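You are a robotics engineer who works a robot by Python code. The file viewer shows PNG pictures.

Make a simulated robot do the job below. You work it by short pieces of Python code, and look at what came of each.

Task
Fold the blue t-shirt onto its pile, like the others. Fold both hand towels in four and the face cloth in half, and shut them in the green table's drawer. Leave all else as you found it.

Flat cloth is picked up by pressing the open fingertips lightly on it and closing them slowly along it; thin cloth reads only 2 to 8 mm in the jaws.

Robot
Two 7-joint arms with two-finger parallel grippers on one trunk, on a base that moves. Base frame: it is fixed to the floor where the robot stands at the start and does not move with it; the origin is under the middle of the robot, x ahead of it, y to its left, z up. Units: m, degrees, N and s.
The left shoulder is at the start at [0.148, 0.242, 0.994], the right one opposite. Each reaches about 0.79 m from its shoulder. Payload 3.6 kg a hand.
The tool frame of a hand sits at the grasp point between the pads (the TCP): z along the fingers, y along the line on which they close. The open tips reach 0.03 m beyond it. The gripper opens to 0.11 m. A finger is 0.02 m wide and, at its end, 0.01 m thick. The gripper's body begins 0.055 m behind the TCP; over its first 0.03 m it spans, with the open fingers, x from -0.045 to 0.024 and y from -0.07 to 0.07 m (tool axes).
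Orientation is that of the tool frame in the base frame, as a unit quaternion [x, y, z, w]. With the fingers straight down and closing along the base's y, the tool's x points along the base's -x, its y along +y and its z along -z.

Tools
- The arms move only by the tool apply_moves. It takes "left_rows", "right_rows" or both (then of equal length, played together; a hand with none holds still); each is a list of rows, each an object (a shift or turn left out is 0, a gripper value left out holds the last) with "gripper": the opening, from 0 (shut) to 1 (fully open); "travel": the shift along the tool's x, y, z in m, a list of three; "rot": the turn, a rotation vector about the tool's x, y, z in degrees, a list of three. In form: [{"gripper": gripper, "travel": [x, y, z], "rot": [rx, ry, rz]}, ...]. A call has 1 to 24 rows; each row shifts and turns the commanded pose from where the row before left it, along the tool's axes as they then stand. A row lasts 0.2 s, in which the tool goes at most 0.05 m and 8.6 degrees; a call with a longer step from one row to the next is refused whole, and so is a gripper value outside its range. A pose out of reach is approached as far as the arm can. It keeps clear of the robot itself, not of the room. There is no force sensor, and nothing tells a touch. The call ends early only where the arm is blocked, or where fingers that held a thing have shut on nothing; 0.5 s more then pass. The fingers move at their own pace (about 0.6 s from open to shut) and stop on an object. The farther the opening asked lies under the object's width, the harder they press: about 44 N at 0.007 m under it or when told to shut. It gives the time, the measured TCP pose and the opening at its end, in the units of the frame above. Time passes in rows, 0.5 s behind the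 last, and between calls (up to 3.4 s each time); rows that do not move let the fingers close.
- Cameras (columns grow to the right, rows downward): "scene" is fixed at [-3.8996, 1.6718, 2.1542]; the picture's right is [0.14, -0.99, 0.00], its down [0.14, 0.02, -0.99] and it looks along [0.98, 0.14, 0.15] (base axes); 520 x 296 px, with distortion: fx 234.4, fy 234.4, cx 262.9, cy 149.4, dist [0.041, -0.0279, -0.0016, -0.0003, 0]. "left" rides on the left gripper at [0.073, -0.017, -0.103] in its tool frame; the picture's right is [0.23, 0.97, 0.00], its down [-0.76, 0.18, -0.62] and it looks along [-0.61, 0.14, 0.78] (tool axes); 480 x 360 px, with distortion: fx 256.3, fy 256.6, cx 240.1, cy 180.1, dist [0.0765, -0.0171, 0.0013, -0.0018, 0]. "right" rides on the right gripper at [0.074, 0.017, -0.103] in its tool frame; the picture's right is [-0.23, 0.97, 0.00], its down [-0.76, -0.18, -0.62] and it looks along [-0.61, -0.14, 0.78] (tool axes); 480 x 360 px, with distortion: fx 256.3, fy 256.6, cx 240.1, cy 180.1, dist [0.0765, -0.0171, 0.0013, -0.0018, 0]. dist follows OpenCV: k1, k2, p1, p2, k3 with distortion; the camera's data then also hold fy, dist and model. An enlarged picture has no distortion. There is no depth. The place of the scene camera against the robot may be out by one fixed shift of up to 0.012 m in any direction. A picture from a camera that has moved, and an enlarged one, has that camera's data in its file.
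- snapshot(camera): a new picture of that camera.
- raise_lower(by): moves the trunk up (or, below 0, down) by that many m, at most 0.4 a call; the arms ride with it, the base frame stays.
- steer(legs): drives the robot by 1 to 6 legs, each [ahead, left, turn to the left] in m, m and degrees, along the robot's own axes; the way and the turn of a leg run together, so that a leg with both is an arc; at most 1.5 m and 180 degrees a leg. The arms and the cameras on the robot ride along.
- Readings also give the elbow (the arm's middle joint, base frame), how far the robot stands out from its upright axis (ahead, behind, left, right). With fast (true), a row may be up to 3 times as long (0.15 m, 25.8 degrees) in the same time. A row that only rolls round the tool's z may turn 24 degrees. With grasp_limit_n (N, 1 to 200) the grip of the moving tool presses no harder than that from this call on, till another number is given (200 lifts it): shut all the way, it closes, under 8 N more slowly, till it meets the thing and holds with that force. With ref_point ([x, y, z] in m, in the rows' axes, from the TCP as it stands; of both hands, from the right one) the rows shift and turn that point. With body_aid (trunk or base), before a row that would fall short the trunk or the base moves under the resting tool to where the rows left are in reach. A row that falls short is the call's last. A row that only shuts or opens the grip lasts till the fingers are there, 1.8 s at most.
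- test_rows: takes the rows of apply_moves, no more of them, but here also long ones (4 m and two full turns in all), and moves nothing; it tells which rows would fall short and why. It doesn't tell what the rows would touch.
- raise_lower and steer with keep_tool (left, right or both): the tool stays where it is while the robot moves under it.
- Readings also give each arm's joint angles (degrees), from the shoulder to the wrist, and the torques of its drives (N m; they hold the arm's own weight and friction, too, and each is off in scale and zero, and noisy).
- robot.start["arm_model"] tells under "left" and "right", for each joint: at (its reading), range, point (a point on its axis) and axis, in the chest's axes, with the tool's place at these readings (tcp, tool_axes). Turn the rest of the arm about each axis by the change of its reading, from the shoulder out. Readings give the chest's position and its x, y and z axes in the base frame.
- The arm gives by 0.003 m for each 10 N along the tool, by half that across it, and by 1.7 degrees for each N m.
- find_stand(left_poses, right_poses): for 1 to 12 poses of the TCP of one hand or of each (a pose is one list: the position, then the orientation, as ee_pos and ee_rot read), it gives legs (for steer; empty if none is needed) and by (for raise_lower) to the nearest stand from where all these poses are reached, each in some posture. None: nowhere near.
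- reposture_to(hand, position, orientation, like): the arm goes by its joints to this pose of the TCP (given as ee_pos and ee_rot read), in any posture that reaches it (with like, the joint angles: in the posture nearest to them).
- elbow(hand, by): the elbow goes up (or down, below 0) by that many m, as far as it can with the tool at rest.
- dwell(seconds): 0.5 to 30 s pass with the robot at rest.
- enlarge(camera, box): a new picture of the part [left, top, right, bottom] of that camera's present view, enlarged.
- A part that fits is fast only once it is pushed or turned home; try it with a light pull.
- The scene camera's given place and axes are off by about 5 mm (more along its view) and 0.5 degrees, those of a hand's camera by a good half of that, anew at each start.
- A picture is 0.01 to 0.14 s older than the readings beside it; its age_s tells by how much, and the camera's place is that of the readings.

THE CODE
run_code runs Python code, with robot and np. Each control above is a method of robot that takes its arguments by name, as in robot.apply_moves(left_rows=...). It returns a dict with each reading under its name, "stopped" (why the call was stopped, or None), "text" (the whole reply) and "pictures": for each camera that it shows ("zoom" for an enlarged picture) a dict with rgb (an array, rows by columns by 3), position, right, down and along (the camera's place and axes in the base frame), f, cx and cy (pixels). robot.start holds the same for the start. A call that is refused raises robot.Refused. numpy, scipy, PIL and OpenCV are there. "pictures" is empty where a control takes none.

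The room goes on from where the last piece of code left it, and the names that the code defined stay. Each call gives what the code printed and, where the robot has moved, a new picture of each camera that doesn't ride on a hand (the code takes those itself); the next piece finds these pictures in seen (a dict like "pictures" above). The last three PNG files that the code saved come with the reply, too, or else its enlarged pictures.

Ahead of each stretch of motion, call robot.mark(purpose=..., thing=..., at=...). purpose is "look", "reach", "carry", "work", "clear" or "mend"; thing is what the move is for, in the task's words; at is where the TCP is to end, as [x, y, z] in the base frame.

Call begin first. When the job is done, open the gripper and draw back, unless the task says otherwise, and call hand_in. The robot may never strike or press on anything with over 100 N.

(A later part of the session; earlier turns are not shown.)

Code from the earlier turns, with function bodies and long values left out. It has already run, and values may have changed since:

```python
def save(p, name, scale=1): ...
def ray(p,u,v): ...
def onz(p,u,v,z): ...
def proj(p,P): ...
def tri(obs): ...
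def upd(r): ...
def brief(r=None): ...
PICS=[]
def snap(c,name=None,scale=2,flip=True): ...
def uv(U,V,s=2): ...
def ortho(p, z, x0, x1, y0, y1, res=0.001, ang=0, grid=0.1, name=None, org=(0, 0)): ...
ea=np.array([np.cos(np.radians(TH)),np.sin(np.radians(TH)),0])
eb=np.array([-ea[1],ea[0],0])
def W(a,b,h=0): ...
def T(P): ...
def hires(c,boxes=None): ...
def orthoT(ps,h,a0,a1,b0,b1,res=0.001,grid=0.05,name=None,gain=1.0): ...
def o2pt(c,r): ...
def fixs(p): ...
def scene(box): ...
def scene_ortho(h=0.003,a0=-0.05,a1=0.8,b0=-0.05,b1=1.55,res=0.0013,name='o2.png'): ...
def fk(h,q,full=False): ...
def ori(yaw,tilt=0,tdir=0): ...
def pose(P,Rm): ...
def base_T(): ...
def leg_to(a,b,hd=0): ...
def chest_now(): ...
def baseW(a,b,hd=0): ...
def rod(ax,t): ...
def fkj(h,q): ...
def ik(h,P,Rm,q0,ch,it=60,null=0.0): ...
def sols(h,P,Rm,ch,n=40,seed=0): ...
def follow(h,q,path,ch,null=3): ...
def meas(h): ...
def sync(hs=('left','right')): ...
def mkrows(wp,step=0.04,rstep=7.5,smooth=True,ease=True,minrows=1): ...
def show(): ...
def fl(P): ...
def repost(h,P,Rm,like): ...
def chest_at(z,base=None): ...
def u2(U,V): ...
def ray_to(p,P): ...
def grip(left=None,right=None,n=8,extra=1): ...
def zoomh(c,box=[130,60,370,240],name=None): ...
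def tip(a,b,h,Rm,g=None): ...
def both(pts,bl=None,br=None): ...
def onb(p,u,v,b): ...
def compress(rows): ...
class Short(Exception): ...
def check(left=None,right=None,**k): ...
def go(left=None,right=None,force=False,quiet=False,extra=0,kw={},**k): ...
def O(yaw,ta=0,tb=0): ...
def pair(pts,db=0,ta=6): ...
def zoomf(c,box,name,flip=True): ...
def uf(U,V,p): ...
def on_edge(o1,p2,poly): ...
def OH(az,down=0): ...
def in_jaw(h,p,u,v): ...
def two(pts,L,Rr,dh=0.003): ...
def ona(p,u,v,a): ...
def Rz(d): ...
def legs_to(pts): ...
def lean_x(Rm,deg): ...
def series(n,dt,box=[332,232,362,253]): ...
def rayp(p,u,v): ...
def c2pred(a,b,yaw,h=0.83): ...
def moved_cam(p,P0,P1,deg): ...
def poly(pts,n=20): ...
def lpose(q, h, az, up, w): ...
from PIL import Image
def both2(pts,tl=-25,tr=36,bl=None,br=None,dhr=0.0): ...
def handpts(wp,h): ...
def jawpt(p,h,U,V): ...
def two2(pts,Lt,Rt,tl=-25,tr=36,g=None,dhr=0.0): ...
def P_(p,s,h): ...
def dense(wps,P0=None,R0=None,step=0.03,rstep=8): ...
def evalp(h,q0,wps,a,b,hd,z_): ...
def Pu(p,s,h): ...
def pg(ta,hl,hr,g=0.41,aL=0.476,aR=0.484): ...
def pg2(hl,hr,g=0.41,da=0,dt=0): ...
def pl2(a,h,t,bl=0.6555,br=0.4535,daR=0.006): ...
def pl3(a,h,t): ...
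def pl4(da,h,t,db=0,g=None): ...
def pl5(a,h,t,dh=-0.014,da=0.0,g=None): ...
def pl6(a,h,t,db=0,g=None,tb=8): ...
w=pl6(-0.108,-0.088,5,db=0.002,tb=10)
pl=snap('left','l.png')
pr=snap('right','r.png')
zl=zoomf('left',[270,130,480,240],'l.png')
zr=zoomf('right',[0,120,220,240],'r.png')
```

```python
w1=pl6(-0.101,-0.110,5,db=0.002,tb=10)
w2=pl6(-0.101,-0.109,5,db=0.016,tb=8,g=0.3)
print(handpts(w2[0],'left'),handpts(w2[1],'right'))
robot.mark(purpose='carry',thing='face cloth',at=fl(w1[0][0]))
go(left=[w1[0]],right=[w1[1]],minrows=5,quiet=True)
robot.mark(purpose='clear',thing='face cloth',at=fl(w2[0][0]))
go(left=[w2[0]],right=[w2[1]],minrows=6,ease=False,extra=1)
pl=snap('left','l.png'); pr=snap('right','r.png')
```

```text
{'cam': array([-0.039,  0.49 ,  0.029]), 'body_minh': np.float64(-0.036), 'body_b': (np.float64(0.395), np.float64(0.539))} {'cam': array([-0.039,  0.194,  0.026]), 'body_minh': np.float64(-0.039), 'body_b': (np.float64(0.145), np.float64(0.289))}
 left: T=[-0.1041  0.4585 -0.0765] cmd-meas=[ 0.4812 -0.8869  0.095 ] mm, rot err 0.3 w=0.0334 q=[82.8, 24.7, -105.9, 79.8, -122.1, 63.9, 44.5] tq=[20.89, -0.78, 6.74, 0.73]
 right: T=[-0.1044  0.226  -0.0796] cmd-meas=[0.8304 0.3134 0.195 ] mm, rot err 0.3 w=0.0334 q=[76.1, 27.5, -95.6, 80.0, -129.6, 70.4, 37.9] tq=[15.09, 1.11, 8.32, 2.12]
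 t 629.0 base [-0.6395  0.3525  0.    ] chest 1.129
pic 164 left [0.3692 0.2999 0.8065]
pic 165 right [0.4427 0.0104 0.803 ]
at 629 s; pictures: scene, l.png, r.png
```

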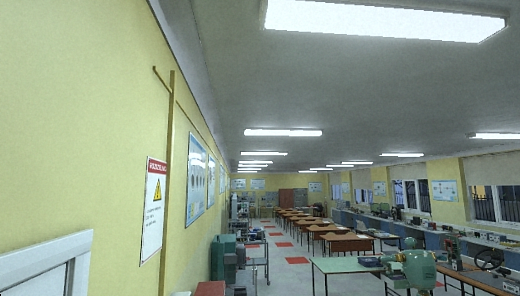

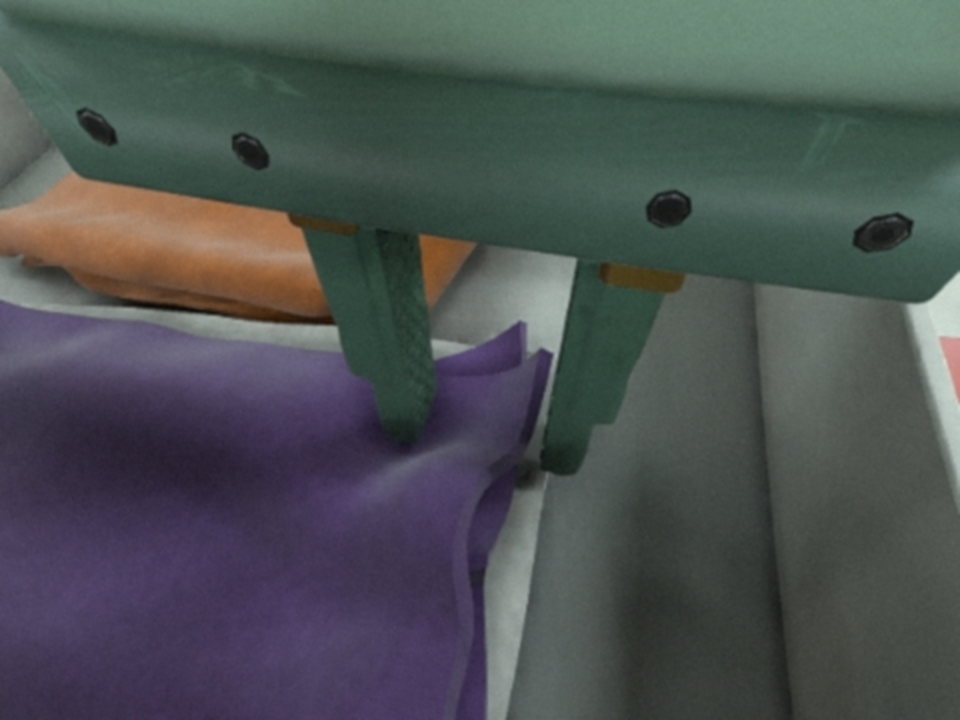

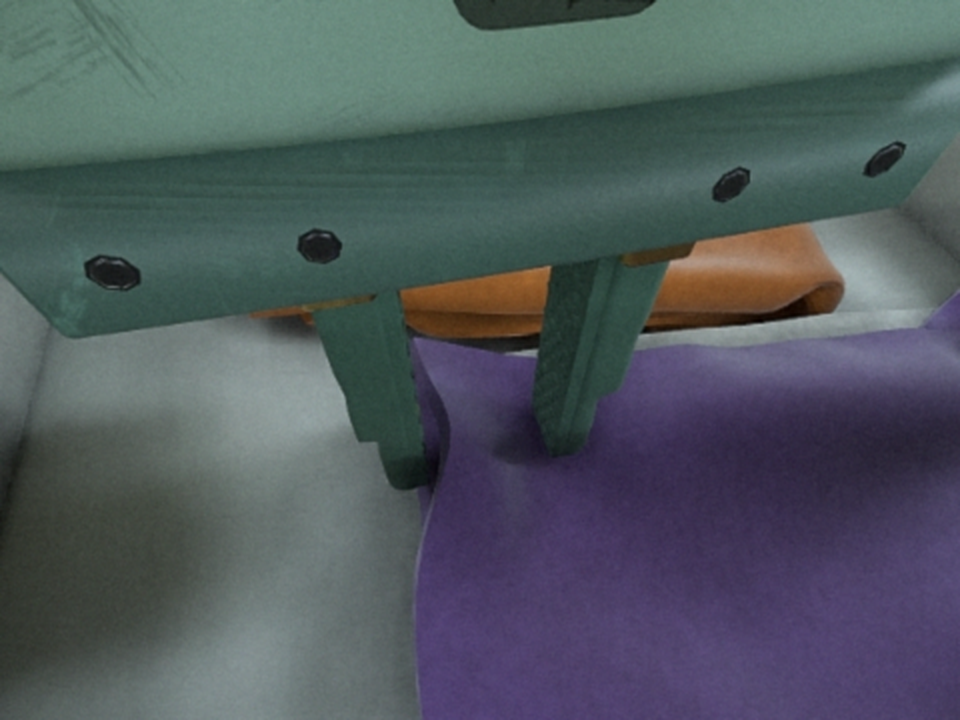

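```python
w1=pl6(-0.101,-0.104,5,db=0.030,tb=5,g=0.3)
w2=pl6(-0.101,-0.06,5,db=0.036,tb=3,g=0.3)
w3=pl6(-0.085,0.03,8,db=0.03,tb=0,g=0.3)
for w in (w1,w2,w3): print(handpts(w[0],'left'),handpts(w[1],'right'))
robot.mark(purpose='clear',thing='face cloth',at=fl(w3[0][0]))
go(left=[w1[0],w2[0],w3[0]],right=[w1[1],w2[1],w3[1]],minrows=10)
pl=snap('left','l.png'); pr=snap('right','r.png')
```

```text
{'cam': array([-0.039,  0.497,  0.036]), 'body_minh': np.float64(-0.027), 'body_b': (np.float64(0.405), np.float64(0.547))} {'cam': array([-0.039,  0.187,  0.033]), 'body_minh': np.float64(-0.03), 'body_b': (np.float64(0.137), np.float64(0.279))}
{'cam': array([-0.039,  0.498,  0.081]), 'body_minh': np.float64(0.02), 'body_b': (np.float64(0.408), np.float64(0.55))} {'cam': array([-0.039,  0.186,  0.078]), 'body_minh': np.float64(0.017), 'body_b': (np.float64(0.134), np.float64(0.276))}
{'cam': array([-0.03 ,  0.484,  0.175]), 'body_minh': np.float64(0.111), 'body_b': (np.float64(0.397), np.float64(0.538))} {'cam': array([-0.03 ,  0.199,  0.172]), 'body_minh': np.float64(0.108), 'body_b': (np.float64(0.146), np.float64(0.287))}
 left: T=[-0.0895  0.4678  0.0628] cmd-meas=[ 0.2934 -0.3421 -0.092 ] mm, rot err 0.1 w=0.0334 q=[101.5, 26.9, -107.0, 92.5, -122.5, 82.6, 45.0] tq=[21.63, -0.9, 7.74, -1.18]
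 right: T=[-0.0896  0.2163  0.06  ] cmd-meas=[ 0.406   0.2166 -0.292 ] mm, rot err 0.2 w=0.0334 q=[94.6, 30.1, -97.9, 92.9, -130.8, 90.1, 38.6] tq=[15.43, -0.16, 9.61, 0.61]
 t 631.4 base [-0.6395  0.3525  0.    ] chest 1.129
pic 166 left [0.379  0.2964 0.9529]
pic 167 right [0.4502 0.018  0.9492]
at 631 s; pictures: scene, l.png, r.png
```

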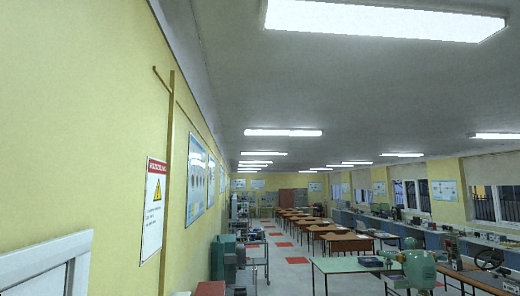

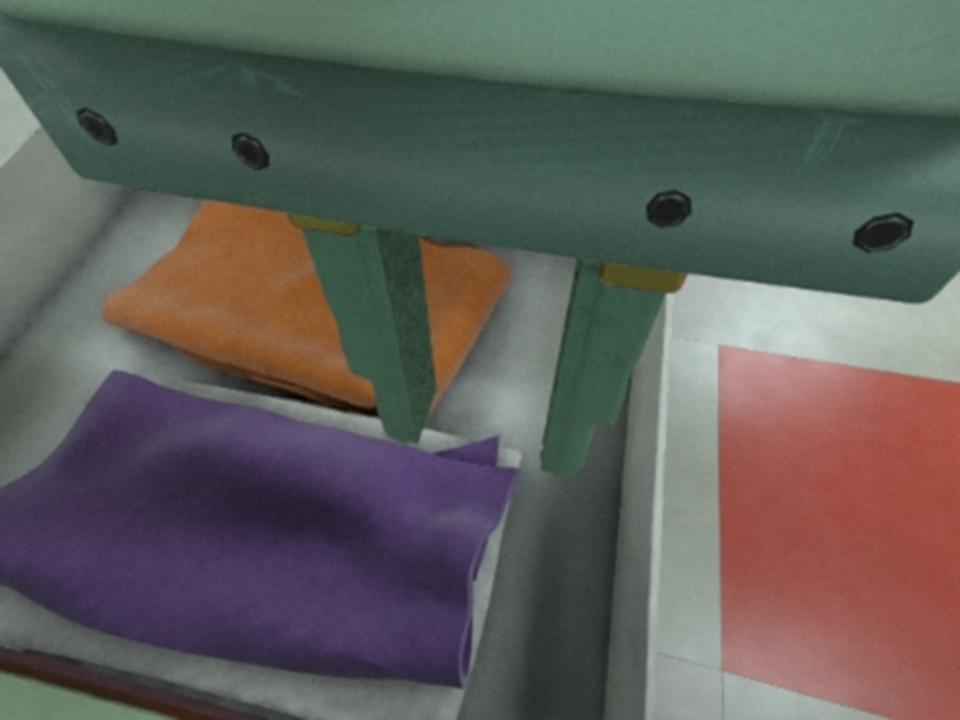

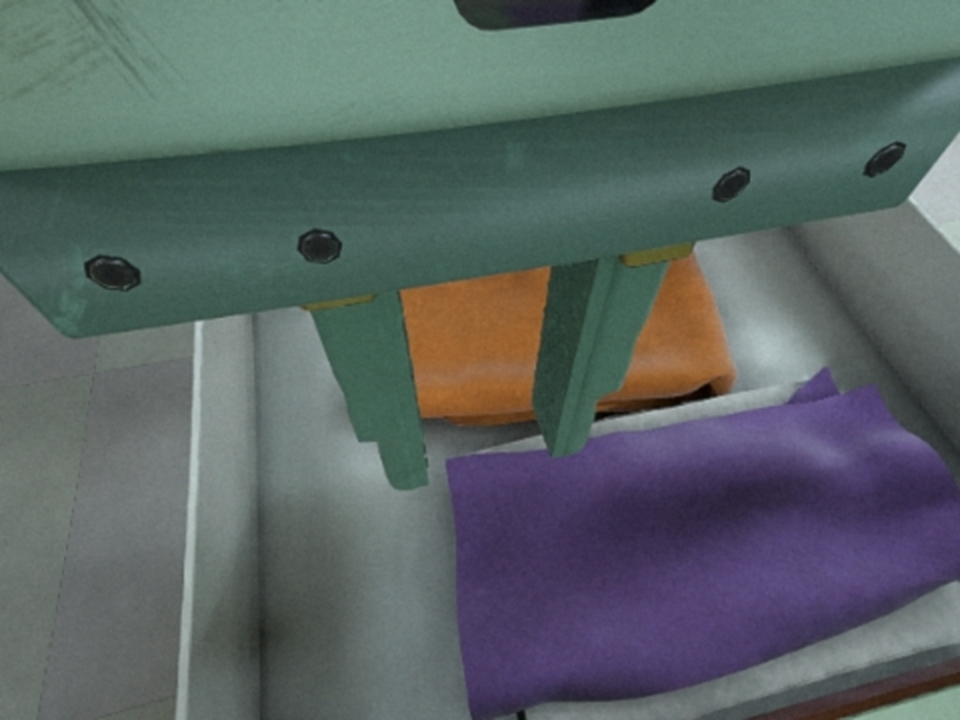

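```python
def tr(a,b): 
    X,e=tri([(pl,*uf(*a,pl)),(pr,*uf(*b,pr))]); return T(X).round(3),np.round(e,4)
print('upper left near',tr((520,469),(875,386)))
print('lower left near',tr((498,437),(827,368)))
print('right near',tr((113,371),(447,459)))
for s in [(462,686),(250,658),(60,610)]: print(P_(pl,s,-0.112))
for s in [(472,718),(700,683),(900,605)]: print(P_(pr,s,-0.112))
zl=zoomf('left',[200,20,480,200],'l.png'); zr=zoomf('right',[0,0,270,190],'r.png')
```

```text
upper left near (array([-0.126,  0.478, -0.111]), array([0.0024, 0.0024]))
lower left near (array([-0.145,  0.461, -0.115]), array([0.0018, 0.0018]))
right near (array([-0.135,  0.212, -0.111]), array([0.0026, 0.0026]))
[-0.0222  0.4699 -0.112 ]
[-0.0107  0.368  -0.112 ]
[-0.0103  0.2659 -0.112 ]
[-0.0136  0.1997 -0.112 ]
[-0.0037  0.3048 -0.112 ]
[-0.014   0.4146 -0.112 ]
at 631 s; pictures: l.png, r.png
```

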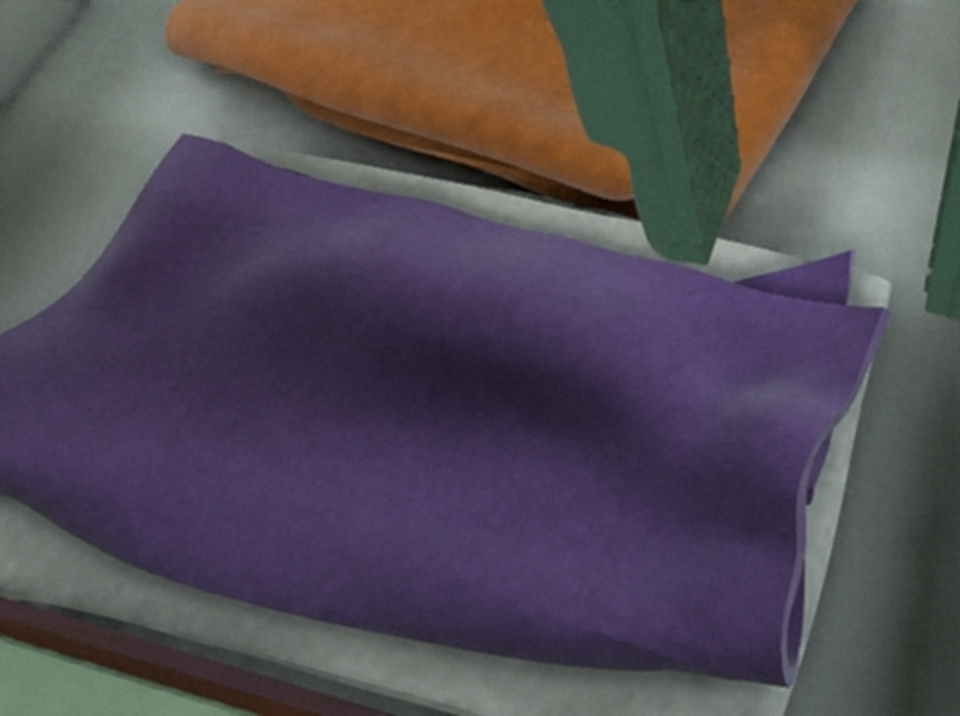

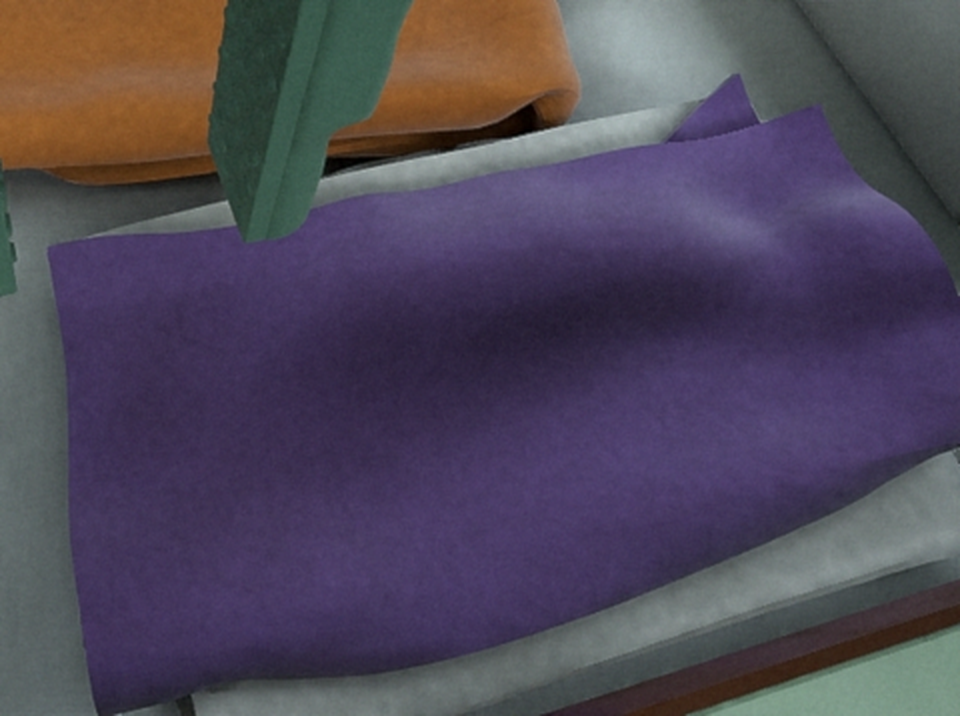

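```python
import cv2
from scipy import ndimage as ndi
def projN(p,X):
    d=X-np.array(p['position']); z=d@np.array(p['along']); x=d@np.array(p['right'])/z; y=d@np.array(p['down'])/z
    if 'dist' in p:
        k1,k2,p1,p2,k3=p['dist']; r2=x*x+y*y; c=1+k1*r2+k2*r2*r2+k3*r2**3
        x,y=x*c+2*p1*x*y+p2*(r2+2*x*x), y*c+p1*(r2+2*y*y)+2*p2*x*y
    return p['cx']+p['f']*x, p['cy']+p.get('fy',p['f'])*y
def orth(p,ar,br,h,res=0.0005,da=0):
    A=np.arange(ar[1],ar[0],-res); B=np.arange(br[1],br[0],-res)
    X=W(0,0,h)[None,None]+(A[:,None,None]+da)*ea+B[None,:,None]*eb
    u,v=projN(p,X)
    return cv2.remap(p['rgb'],u.astype(np.float32),v.astype(np.float32),cv2.INTER_LINEAR)
ar=(-0.16,0.02);br=(0.19,0.5)
def hp(im):
    g=im.astype(np.float32).sum(2); g=np.log(g+10); return ndi.gaussian_filter(g,2)-ndi.gaussian_filter(g,8)
zl2=robot.enlarge(camera='left',box=[200,10,480,190])['pictures']['zoom']; zr2=robot.enlarge(camera='right',box=[0,0,270,190])['pictures']['zoom']
best=None
for da in np.arange(-0.008,0.0081,0.001):
    S=[]
    hs=np.arange(-0.125,-0.08,0.001)
    for h in hs:
        a_=np.clip(hp(orth(zl2,ar,br,h)),-.02,.02); b_=np.clip(hp(orth(zr2,ar,br,h,da=da)),-.02,.02)
        g=lambda x: cv2.GaussianBlur(x,(0,0),16)
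        S.append(g(a_*b_)/np.sqrt(g(a_*a_)*g(b_*b_)+1e-12))
    S=np.array(S); m=S.max(0)[90:280,100:520].mean()
    print(round(da,3),round(float(m),3),end='; ')
    if best is None or m>best[0]: best=(m,da,S)
S=best[2]; H=hs[S.argmax(0)]
np.set_printoptions(linewidth=200)
print(); print((H[60:320:20,40:600:40]*1000).round().astype(int))
im=np.vstack([orth(zl2,ar,br,-0.11),orth(zr2,ar,br,-0.11,da=best[1]),cv2.applyColorMap(np.uint8(np.clip((H+0.125)/0.045*255,0,255)),cv2.COLORMAP_JET)[...,::-1]])
Image.fromarray(im).save('s.png')
```

```text
-0.008 0.246; -0.007 0.252; -0.006 0.259; -0.005 0.273; -0.004 0.294; -0.003 0.318; -0.002 0.346; -0.001 0.38; 0.0 0.428; 0.001 0.482; 0.002 0.537; 0.003 0.568; 0.004 0.555; 0.005 0.509; 0.006 0.446; 0.007 0.389; 0.008 0.348; 
[[-105  -90 -125 -125 -125 -125 -125 -125 -123 -109 -107 -108 -110 -121]
 [-107 -106 -125 -125 -125 -125 -111 -110 -110 -109 -106 -112 -113 -124]
 [-107 -109 -125 -124 -115 -107 -109 -109 -110 -110 -107 -102 -125 -125]
 [-106 -108  -90 -114 -115 -115 -108 -113 -113 -113 -111 -101 -101 -118]
 [-104 -104 -109 -114 -116 -115 -114 -113 -113 -113 -111 -108 -104 -104]
 [-122 -106 -107 -101 -114 -115 -114 -113 -112 -112 -111 -108 -106 -105]
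 [-119 -104 -105 -102 -112 -113  -86 -100 -111 -111 -111 -109 -109 -111]
 [-119 -112 -104 -103 -102 -100 -100 -109 -107  -89 -105 -109 -110 -114]
 [ -95  -97 -113 -104 -101 -100 -100 -109 -100 -102  -99 -109 -110 -112]
 [ -96 -112 -114 -105 -102 -100 -100  -93  -82  -84  -98 -101 -110 -111]
 [ -96 -114 -115 -113  -81  -81 -100  -94 -109  -82 -104  -99 -110 -112]
 [ -95 -116 -116 -120  -81 -117 -102 -123 -111  -82 -118 -116 -117 -110]
 [ -81 -120 -123 -122  -87 -118 -118 -125 -112  -89 -125 -125 -125 -110]]
at 631 s; pictures: s.png
```

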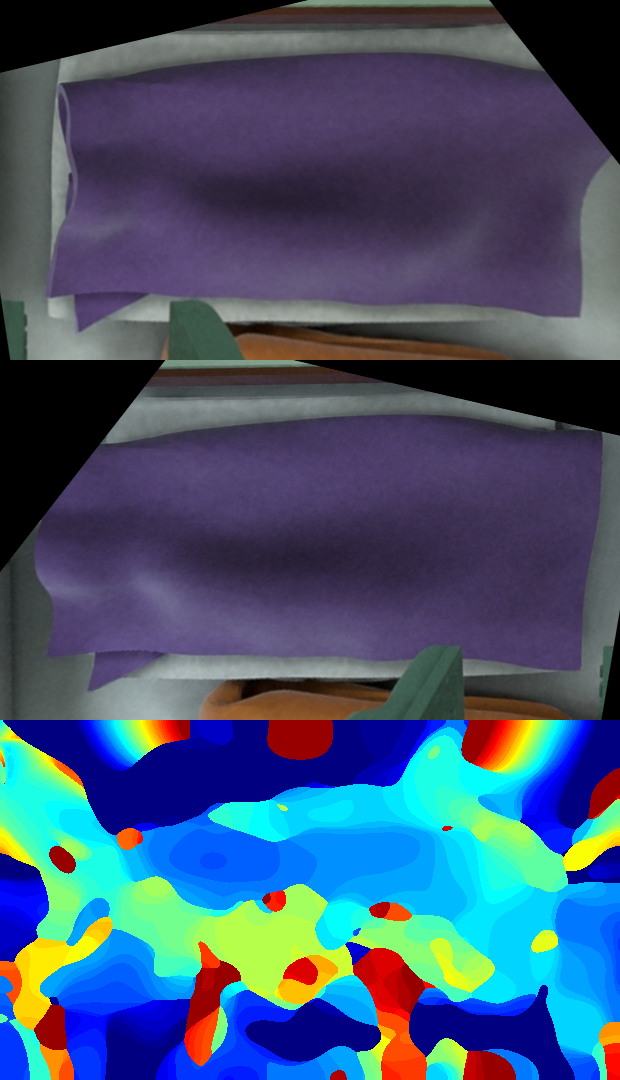

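```python
import linecache
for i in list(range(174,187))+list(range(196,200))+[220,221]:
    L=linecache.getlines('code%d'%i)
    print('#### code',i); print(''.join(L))
print(len(PICS),[(i,T(p['position']).round(2).tolist()) for i,p in enumerate(PICS) if T(p['position'])[0]<-0.08])
```

```text
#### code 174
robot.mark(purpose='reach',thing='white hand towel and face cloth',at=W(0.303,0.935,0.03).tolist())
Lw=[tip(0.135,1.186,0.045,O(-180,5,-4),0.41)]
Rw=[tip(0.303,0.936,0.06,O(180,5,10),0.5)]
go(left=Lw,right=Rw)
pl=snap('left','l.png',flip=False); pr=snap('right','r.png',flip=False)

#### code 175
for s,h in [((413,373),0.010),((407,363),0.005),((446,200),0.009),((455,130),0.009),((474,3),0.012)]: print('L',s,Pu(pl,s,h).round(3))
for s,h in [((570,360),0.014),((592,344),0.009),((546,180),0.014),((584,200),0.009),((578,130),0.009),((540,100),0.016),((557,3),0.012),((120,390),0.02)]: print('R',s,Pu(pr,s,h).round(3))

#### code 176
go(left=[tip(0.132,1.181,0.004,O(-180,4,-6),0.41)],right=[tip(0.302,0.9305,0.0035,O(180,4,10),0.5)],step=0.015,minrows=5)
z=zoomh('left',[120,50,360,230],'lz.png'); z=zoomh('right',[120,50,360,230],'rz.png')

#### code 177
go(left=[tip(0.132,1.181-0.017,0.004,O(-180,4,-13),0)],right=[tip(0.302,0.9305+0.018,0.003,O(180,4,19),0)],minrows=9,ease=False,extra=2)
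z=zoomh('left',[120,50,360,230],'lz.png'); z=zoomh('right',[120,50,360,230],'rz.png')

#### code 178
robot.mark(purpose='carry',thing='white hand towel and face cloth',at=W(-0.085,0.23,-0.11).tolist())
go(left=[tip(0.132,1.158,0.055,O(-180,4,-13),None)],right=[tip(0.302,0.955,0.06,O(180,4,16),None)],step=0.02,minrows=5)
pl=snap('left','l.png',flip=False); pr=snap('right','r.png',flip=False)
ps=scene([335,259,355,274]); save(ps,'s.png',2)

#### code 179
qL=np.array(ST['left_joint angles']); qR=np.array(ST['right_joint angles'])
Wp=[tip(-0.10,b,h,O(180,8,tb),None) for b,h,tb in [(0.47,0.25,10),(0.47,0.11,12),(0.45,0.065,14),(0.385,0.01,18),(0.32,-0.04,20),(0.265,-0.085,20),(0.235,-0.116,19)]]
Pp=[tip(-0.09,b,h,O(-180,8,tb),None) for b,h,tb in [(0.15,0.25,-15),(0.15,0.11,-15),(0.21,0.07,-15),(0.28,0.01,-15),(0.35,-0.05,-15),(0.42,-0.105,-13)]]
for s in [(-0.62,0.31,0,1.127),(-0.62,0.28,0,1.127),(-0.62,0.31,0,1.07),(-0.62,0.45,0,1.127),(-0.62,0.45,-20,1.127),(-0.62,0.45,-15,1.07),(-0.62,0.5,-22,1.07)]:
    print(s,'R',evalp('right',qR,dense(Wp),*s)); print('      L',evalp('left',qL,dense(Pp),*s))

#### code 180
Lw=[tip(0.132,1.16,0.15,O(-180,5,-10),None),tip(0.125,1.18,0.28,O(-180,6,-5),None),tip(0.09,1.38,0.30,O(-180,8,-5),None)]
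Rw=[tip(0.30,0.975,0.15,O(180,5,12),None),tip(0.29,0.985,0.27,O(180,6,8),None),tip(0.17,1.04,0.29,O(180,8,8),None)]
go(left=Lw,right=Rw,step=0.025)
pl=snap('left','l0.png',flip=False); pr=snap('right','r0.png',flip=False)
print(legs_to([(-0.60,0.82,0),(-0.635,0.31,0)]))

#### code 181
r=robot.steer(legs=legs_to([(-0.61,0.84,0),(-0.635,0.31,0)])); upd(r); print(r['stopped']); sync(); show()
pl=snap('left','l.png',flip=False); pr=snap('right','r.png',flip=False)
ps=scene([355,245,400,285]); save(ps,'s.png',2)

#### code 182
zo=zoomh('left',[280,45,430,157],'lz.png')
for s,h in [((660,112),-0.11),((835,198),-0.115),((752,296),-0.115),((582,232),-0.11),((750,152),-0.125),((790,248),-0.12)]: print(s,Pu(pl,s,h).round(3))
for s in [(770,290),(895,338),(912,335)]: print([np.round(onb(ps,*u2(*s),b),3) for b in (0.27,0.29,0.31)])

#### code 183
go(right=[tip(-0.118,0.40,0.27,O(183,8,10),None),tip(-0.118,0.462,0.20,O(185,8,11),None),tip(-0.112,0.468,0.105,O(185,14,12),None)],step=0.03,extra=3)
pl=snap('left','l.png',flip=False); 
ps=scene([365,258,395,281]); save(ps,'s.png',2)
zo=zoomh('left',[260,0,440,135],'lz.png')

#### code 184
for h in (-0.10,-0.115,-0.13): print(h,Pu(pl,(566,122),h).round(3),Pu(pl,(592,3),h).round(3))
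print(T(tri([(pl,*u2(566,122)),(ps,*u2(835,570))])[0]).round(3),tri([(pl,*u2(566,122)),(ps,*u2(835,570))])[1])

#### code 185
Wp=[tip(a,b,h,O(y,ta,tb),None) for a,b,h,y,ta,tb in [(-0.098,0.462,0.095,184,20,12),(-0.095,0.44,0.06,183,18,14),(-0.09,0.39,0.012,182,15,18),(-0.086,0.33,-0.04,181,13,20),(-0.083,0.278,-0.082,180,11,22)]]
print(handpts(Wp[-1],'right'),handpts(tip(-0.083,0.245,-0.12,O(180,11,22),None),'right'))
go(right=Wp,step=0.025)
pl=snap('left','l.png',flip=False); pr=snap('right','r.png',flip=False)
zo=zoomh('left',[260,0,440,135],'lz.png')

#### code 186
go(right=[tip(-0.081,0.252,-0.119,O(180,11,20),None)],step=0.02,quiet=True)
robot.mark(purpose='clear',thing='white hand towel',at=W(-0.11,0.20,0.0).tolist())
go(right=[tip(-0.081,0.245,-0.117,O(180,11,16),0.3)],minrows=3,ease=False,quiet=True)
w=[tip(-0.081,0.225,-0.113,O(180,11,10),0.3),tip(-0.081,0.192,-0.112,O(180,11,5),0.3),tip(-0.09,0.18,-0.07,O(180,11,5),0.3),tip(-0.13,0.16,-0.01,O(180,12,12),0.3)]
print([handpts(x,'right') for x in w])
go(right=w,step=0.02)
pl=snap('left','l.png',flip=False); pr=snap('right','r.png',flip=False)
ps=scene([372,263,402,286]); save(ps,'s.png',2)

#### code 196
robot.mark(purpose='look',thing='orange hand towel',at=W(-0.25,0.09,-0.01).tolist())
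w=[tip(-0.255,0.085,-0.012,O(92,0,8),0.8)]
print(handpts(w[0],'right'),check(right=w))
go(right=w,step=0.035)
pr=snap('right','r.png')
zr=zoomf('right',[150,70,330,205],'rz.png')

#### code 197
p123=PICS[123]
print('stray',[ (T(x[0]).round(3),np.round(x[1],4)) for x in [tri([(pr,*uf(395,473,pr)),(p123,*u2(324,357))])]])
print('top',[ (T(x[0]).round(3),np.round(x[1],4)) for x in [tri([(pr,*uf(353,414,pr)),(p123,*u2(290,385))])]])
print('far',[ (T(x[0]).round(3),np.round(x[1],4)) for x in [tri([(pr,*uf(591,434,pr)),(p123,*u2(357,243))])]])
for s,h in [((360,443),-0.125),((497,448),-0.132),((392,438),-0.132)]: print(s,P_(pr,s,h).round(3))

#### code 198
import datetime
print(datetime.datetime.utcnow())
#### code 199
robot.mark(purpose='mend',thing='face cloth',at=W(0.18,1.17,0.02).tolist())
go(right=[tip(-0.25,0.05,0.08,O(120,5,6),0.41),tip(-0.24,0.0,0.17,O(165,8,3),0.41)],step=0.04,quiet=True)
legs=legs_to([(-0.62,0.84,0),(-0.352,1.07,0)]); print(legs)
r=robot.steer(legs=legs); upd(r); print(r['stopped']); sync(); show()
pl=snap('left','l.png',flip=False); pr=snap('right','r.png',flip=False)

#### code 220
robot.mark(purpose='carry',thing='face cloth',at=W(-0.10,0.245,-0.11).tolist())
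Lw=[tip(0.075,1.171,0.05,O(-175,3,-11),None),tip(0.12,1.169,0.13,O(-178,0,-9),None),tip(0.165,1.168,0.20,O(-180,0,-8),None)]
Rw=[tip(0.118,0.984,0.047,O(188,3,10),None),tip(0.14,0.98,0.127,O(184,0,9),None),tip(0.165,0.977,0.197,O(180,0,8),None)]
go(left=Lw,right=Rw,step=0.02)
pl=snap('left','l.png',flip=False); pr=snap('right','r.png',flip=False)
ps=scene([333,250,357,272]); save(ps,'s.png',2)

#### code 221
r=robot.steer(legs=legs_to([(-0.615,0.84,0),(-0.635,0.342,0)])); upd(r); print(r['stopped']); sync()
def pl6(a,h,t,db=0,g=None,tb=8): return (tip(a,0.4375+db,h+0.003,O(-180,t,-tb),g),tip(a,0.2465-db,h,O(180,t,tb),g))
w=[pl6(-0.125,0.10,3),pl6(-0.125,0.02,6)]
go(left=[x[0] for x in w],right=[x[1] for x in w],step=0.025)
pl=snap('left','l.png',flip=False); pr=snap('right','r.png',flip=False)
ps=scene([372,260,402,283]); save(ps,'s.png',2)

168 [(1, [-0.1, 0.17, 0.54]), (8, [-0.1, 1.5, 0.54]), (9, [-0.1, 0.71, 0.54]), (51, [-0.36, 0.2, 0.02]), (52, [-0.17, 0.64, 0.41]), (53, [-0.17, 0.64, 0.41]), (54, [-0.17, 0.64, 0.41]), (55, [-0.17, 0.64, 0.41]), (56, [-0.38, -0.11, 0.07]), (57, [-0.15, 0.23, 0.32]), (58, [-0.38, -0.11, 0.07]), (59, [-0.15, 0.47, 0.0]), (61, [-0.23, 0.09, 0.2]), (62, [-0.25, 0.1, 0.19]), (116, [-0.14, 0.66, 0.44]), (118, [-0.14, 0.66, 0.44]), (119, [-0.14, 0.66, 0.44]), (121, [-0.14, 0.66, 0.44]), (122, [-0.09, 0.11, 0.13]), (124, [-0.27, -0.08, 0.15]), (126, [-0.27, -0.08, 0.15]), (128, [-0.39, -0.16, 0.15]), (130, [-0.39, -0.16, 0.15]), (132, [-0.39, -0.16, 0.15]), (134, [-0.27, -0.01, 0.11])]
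at 631 s; pictures: none, as the robot has not moved
```

```python
def showpic(i,name,box=None,flip=True,sc=2):
    im=Image.fromarray(PICS[i]['rgb'])
    if flip: im=im.rotate(180)
    if box: im=im.crop(box)
    im.resize((int(im.width*sc),int(im.height*sc)),Image.LANCZOS).save(name)
showpic(134,'a.png',box=(140,150,340,300),sc=4.5); showpic(123,'b.png',flip=False); showpic(62,'c.png')
print(T(PICS[123]['position']))
```

```text
[-0.0574  0.2338  0.2843]
at 631 s; pictures: a.png, b.png, c.png
```

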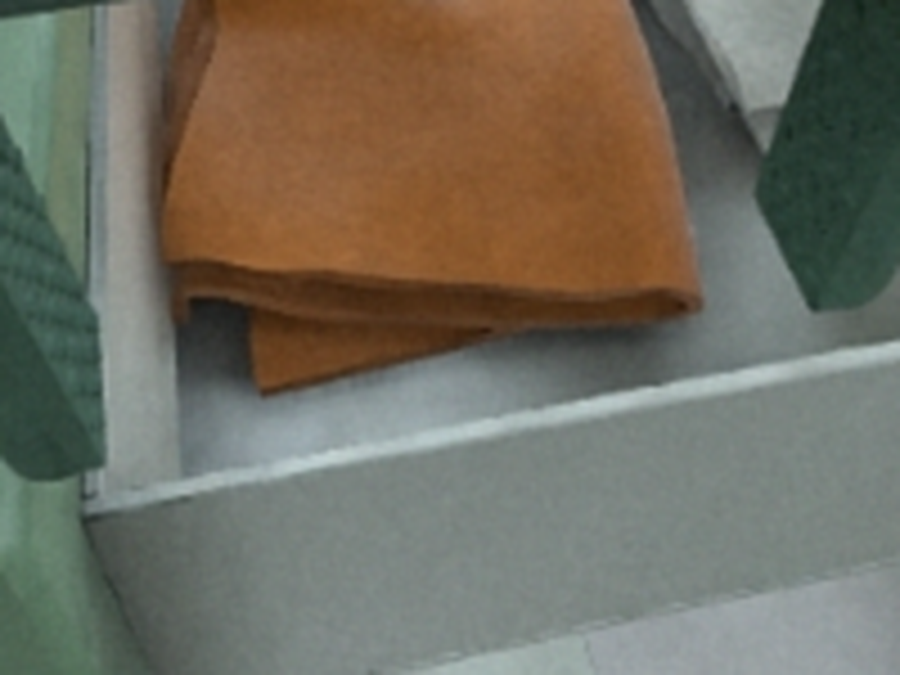

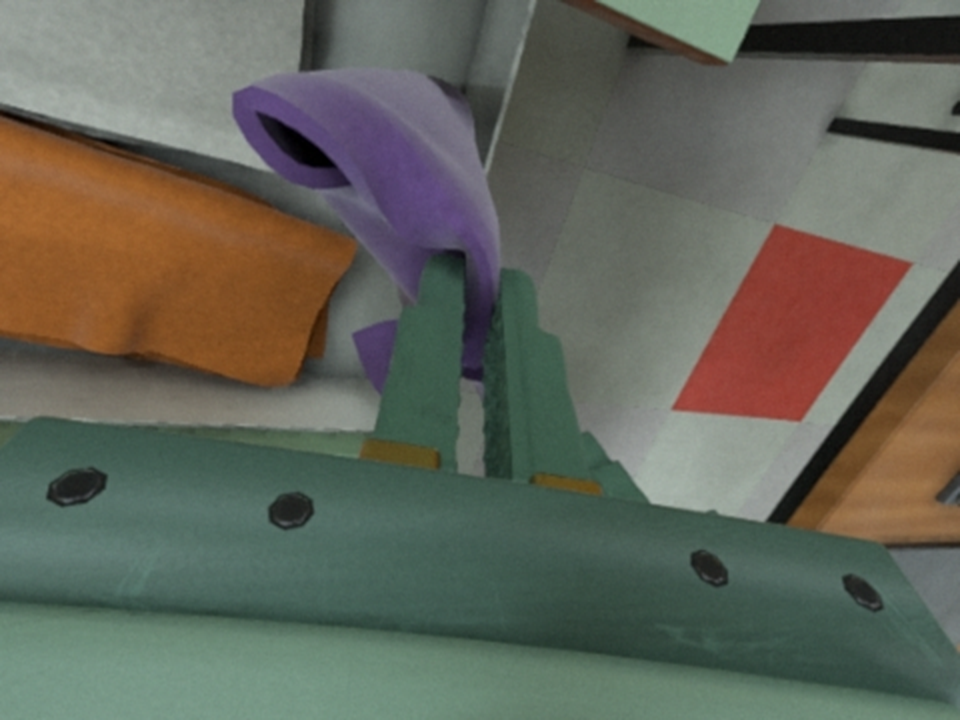

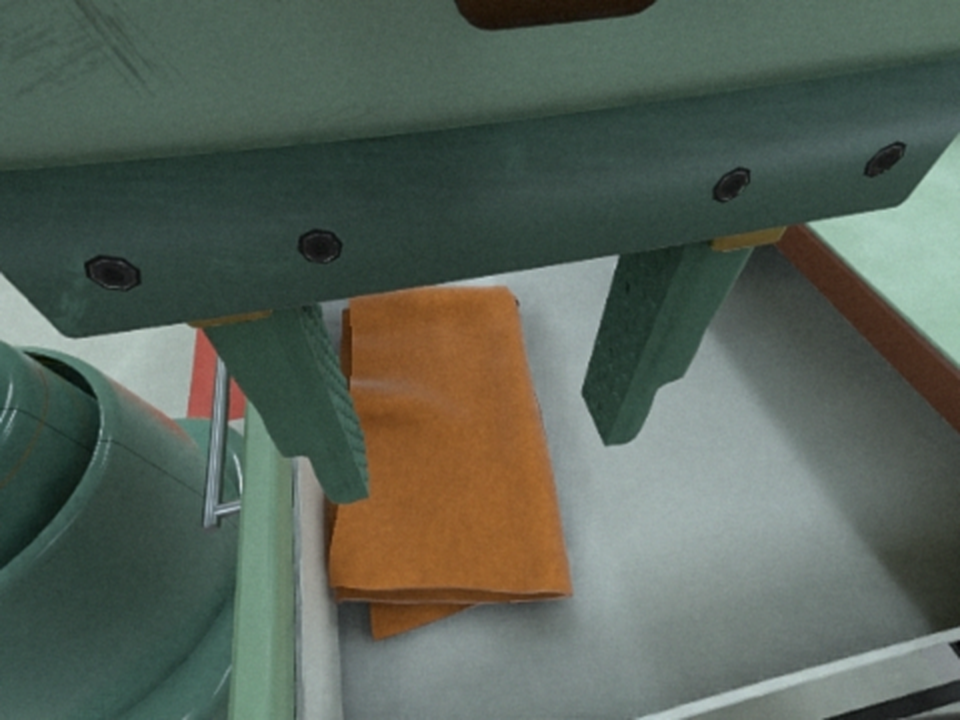

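```python
pl_hi,pr_hi=pl,pr; zl_hi=zl
Lw=[tip(-0.139,0.452,-0.088,O(-180,5,-4),0.36)]; Rw=[tip(-0.123,0.236,-0.092,O(180,5,0),0.0)]
print(handpts(Lw[0],'left'),handpts(Rw[0],'right'))
robot.mark(purpose='mend',thing='face cloth',at=fl(Lw[0][0]))
go(left=Lw,right=Rw,step=0.03)
pl=snap('left','l.png'); pr=snap('right','r.png')
zl=zoomf('left',[160,40,320,160],'lz.png')
```

```text
{'cam': array([-0.077,  0.479,  0.049]), 'body_minh': np.float64(-0.012), 'body_b': (np.float64(0.388), np.float64(0.53))} {'cam': array([-0.061,  0.219,  0.047]), 'body_minh': np.float64(-0.011), 'body_b': (np.float64(0.166), np.float64(0.306))}
 left: T=[-0.142   0.455  -0.0583] cmd-meas=[ 0.3997 -0.956   0.113 ] mm, rot err 0.1 w=0.0394 q=[85.7, 26.3, -108.4, 91.6, -130.1, 70.9, 54.0] tq=[20.22, -0.27, 6.89, 1.73]
 right: T=[-0.1263  0.2362 -0.0623] cmd-meas=[ 0.7024 -0.2036  0.1858] mm, rot err 0.1 w=0.0 q=[80.5, 25.0, -100.6, 86.4, -137.1, 80.3, 45.2] tq=[15.01, 0.74, 8.6, 1.9]
 t 633.5 base [-0.6395  0.3525  0.    ] chest 1.129
pic 168 left [0.3351 0.2795 0.8269]
pic 169 right [0.4149 0.0295 0.824 ]
at 634 s; pictures: scene, l.png, r.png, lz.png
```

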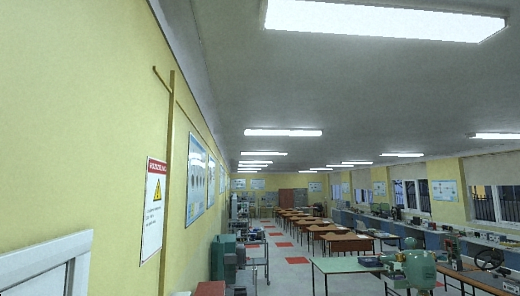

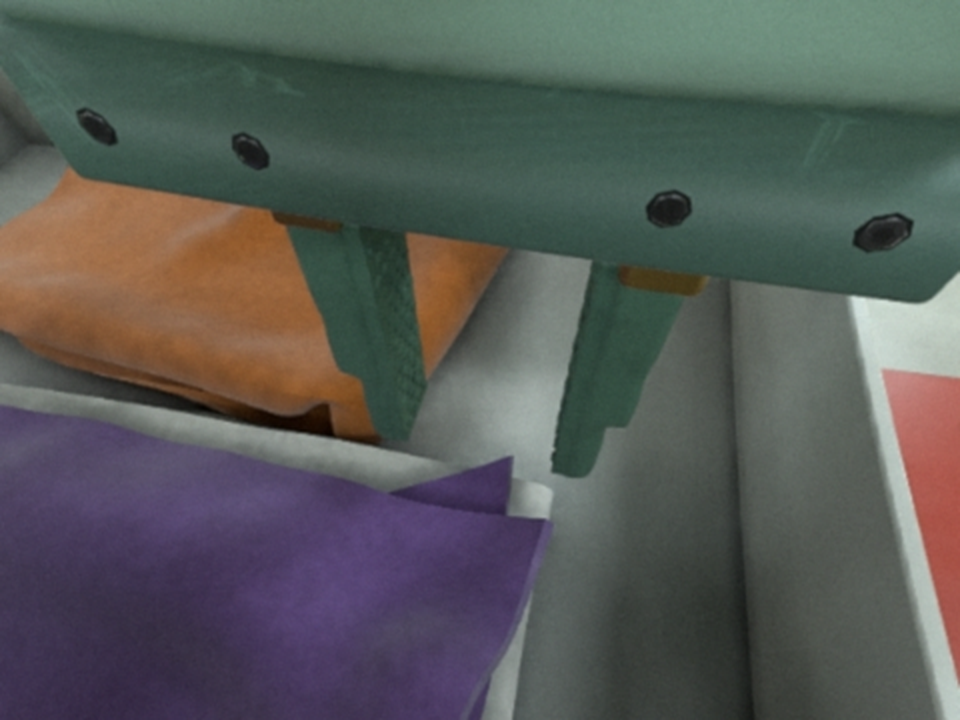

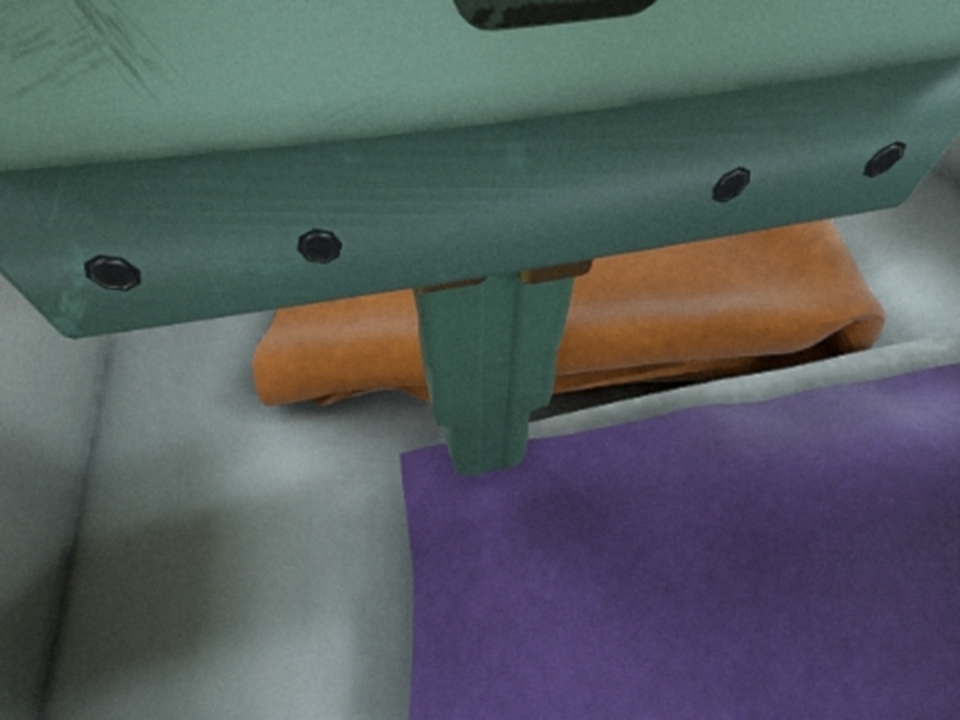

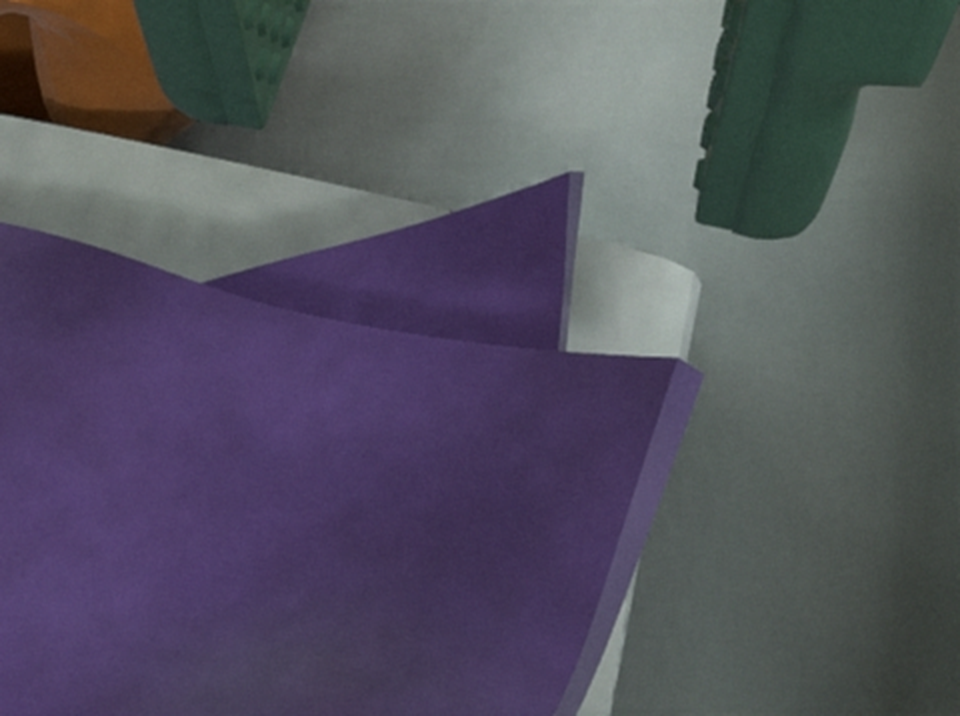

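```python
def t3(*obs):
    X,e=tri([(p,*uf(*s,p)) for p,s in obs]); return T(X).round(4),np.round(e,4)
p164=PICS[164]
print('apex',t3((zl,(570,172)),(zl_hi,(851,251))), t3((zl,(570,172)),(p164,(521,321))),t3((zl,(570,172)),(zr,(737,74))))
print('topcorner',t3((zl,(678,359)),(zl_hi,(882,309))),t3((zl,(678,359)),(zr,(820,104))))
print('whitecorner',t3((zl,(697,277)),(zl_hi,(890,284))))
def edge_match(p,s,q,line):
    best=min(((tri([(p,*uf(*s,p)),(q,*uf(*x,q))]),x) for x in poly(line,60)),key=lambda x:x[0][1][0]); return T(best[0][0]).round(4),best[1].round(),round(best[0][1][0],4)
for s in [(450,211),(330,248),(203,283)]: print('edge',s,edge_match(zl,s,zr,[(737,74),(700,108),(668,143),(640,172)]))
for s in [(565,260),(560,348)]: print('left edge',s,edge_match(zl,s,zr,[(737,74),(758,124),(765,140)]))
for h in (-0.112,-0.116,-0.12,-0.124): print(h,[P_(zl,s,h).round(3)[:2] for s in [(570,172),(203,283),(560,348),(0,115),(450,211),(697,277)]])
print('rightcorner',t3((pr,(401,454)),(zr,(48,248))))
```

```text
apex (array([-0.1359,  0.4632, -0.086 ]), array([0., 0.])) (array([-0.1408,  0.4613, -0.0977]), array([0.0003, 0.0003])) (array([-0.1455,  0.4597, -0.1137]), array([0.002, 0.002]))
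topcorner (array([-0.1278,  0.475 , -0.1088]), array([0., 0.])) (array([-0.1258,  0.475 , -0.1074]), array([0.0015, 0.0015]))
whitecorner (array([-0.1672,  0.473 , -0.1918]), array([0., 0.]))
edge (450, 211) (array([-0.1386,  0.4484, -0.1085]), array([727.,  84.]), 0.0)
edge (330, 248) (array([-0.1328,  0.4361, -0.1107]), array([700., 108.]), 0.0)
edge (203, 283) (array([-0.1261,  0.4237, -0.1101]), array([679., 131.]), 0.0)
left edge (565, 260) (array([-0.1387,  0.4607, -0.117 ]), array([743.,  89.]), 0.0)
left edge (560, 348) (array([-0.13  ,  0.4617, -0.1204]), array([754., 114.]), 0.0)
-0.112 [array([-0.147,  0.46 ]), array([-0.127,  0.423]), array([-0.127,  0.463]), array([-0.141,  0.392]), array([-0.14 ,  0.448]), array([-0.138,  0.475])]
-0.116 [array([-0.149,  0.459]), array([-0.128,  0.422]), array([-0.129,  0.462]), array([-0.143,  0.39 ]), array([-0.141,  0.447]), array([-0.139,  0.475])]
-0.12 [array([-0.15 ,  0.459]), array([-0.129,  0.42 ]), array([-0.13 ,  0.462]), array([-0.145,  0.388]), array([-0.143,  0.446]), array([-0.141,  0.475])]
-0.124 [array([-0.152,  0.458]), array([-0.13 ,  0.419]), array([-0.131,  0.461]), array([-0.146,  0.386]), array([-0.145,  0.445]), array([-0.142,  0.475])]
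rightcorner (array([-0.1347,  0.2111, -0.1181]), array([0.0007, 0.0007]))
at 634 s; pictures: none, as the robot has not moved
```

```python
Lw=[tip(-0.142,0.453,-0.094,O(-90,18,-5),0.27)]
print(handpts(Lw[0],'left'))
print(check(left=Lw))
go(left=Lw,rstep=8)
pl=snap('left','l.png')
zl=zoomf('left',[130,20,350,185],'lz.png')
```

```text
{'cam': array([-0.199,  0.537,  0.02 ]), 'body_minh': np.float64(-0.037), 'body_b': (np.float64(0.413), np.float64(0.488))}
every row is in reach
 left: T=[-0.1515  0.4567 -0.0654] cmd-meas=[ 0.2222 -1.2304 -0.1769] mm, rot err 0.3 w=0.0304 q=[67.6, 32.2, -90.4, 101.9, -163.4, 81.9, 145.7] tq=[16.62, -0.59, 6.5, 3.54]
 right: T=[-0.1262  0.2361 -0.0622] cmd-meas=[ 0.63   -0.0822  0.0858] mm, rot err 0.1 w=0.0 q=[80.7, 25.2, -100.6, 86.7, -137.1, 80.5, 45.3] tq=[13.96, -0.1, 8.28, 1.83]
 t 636.6 base [-0.6395  0.3525  0.    ] chest 1.1276
pic 170 left [0.2024 0.3062 0.7982]
at 637 s; pictures: scene, l.png, lz.png
```

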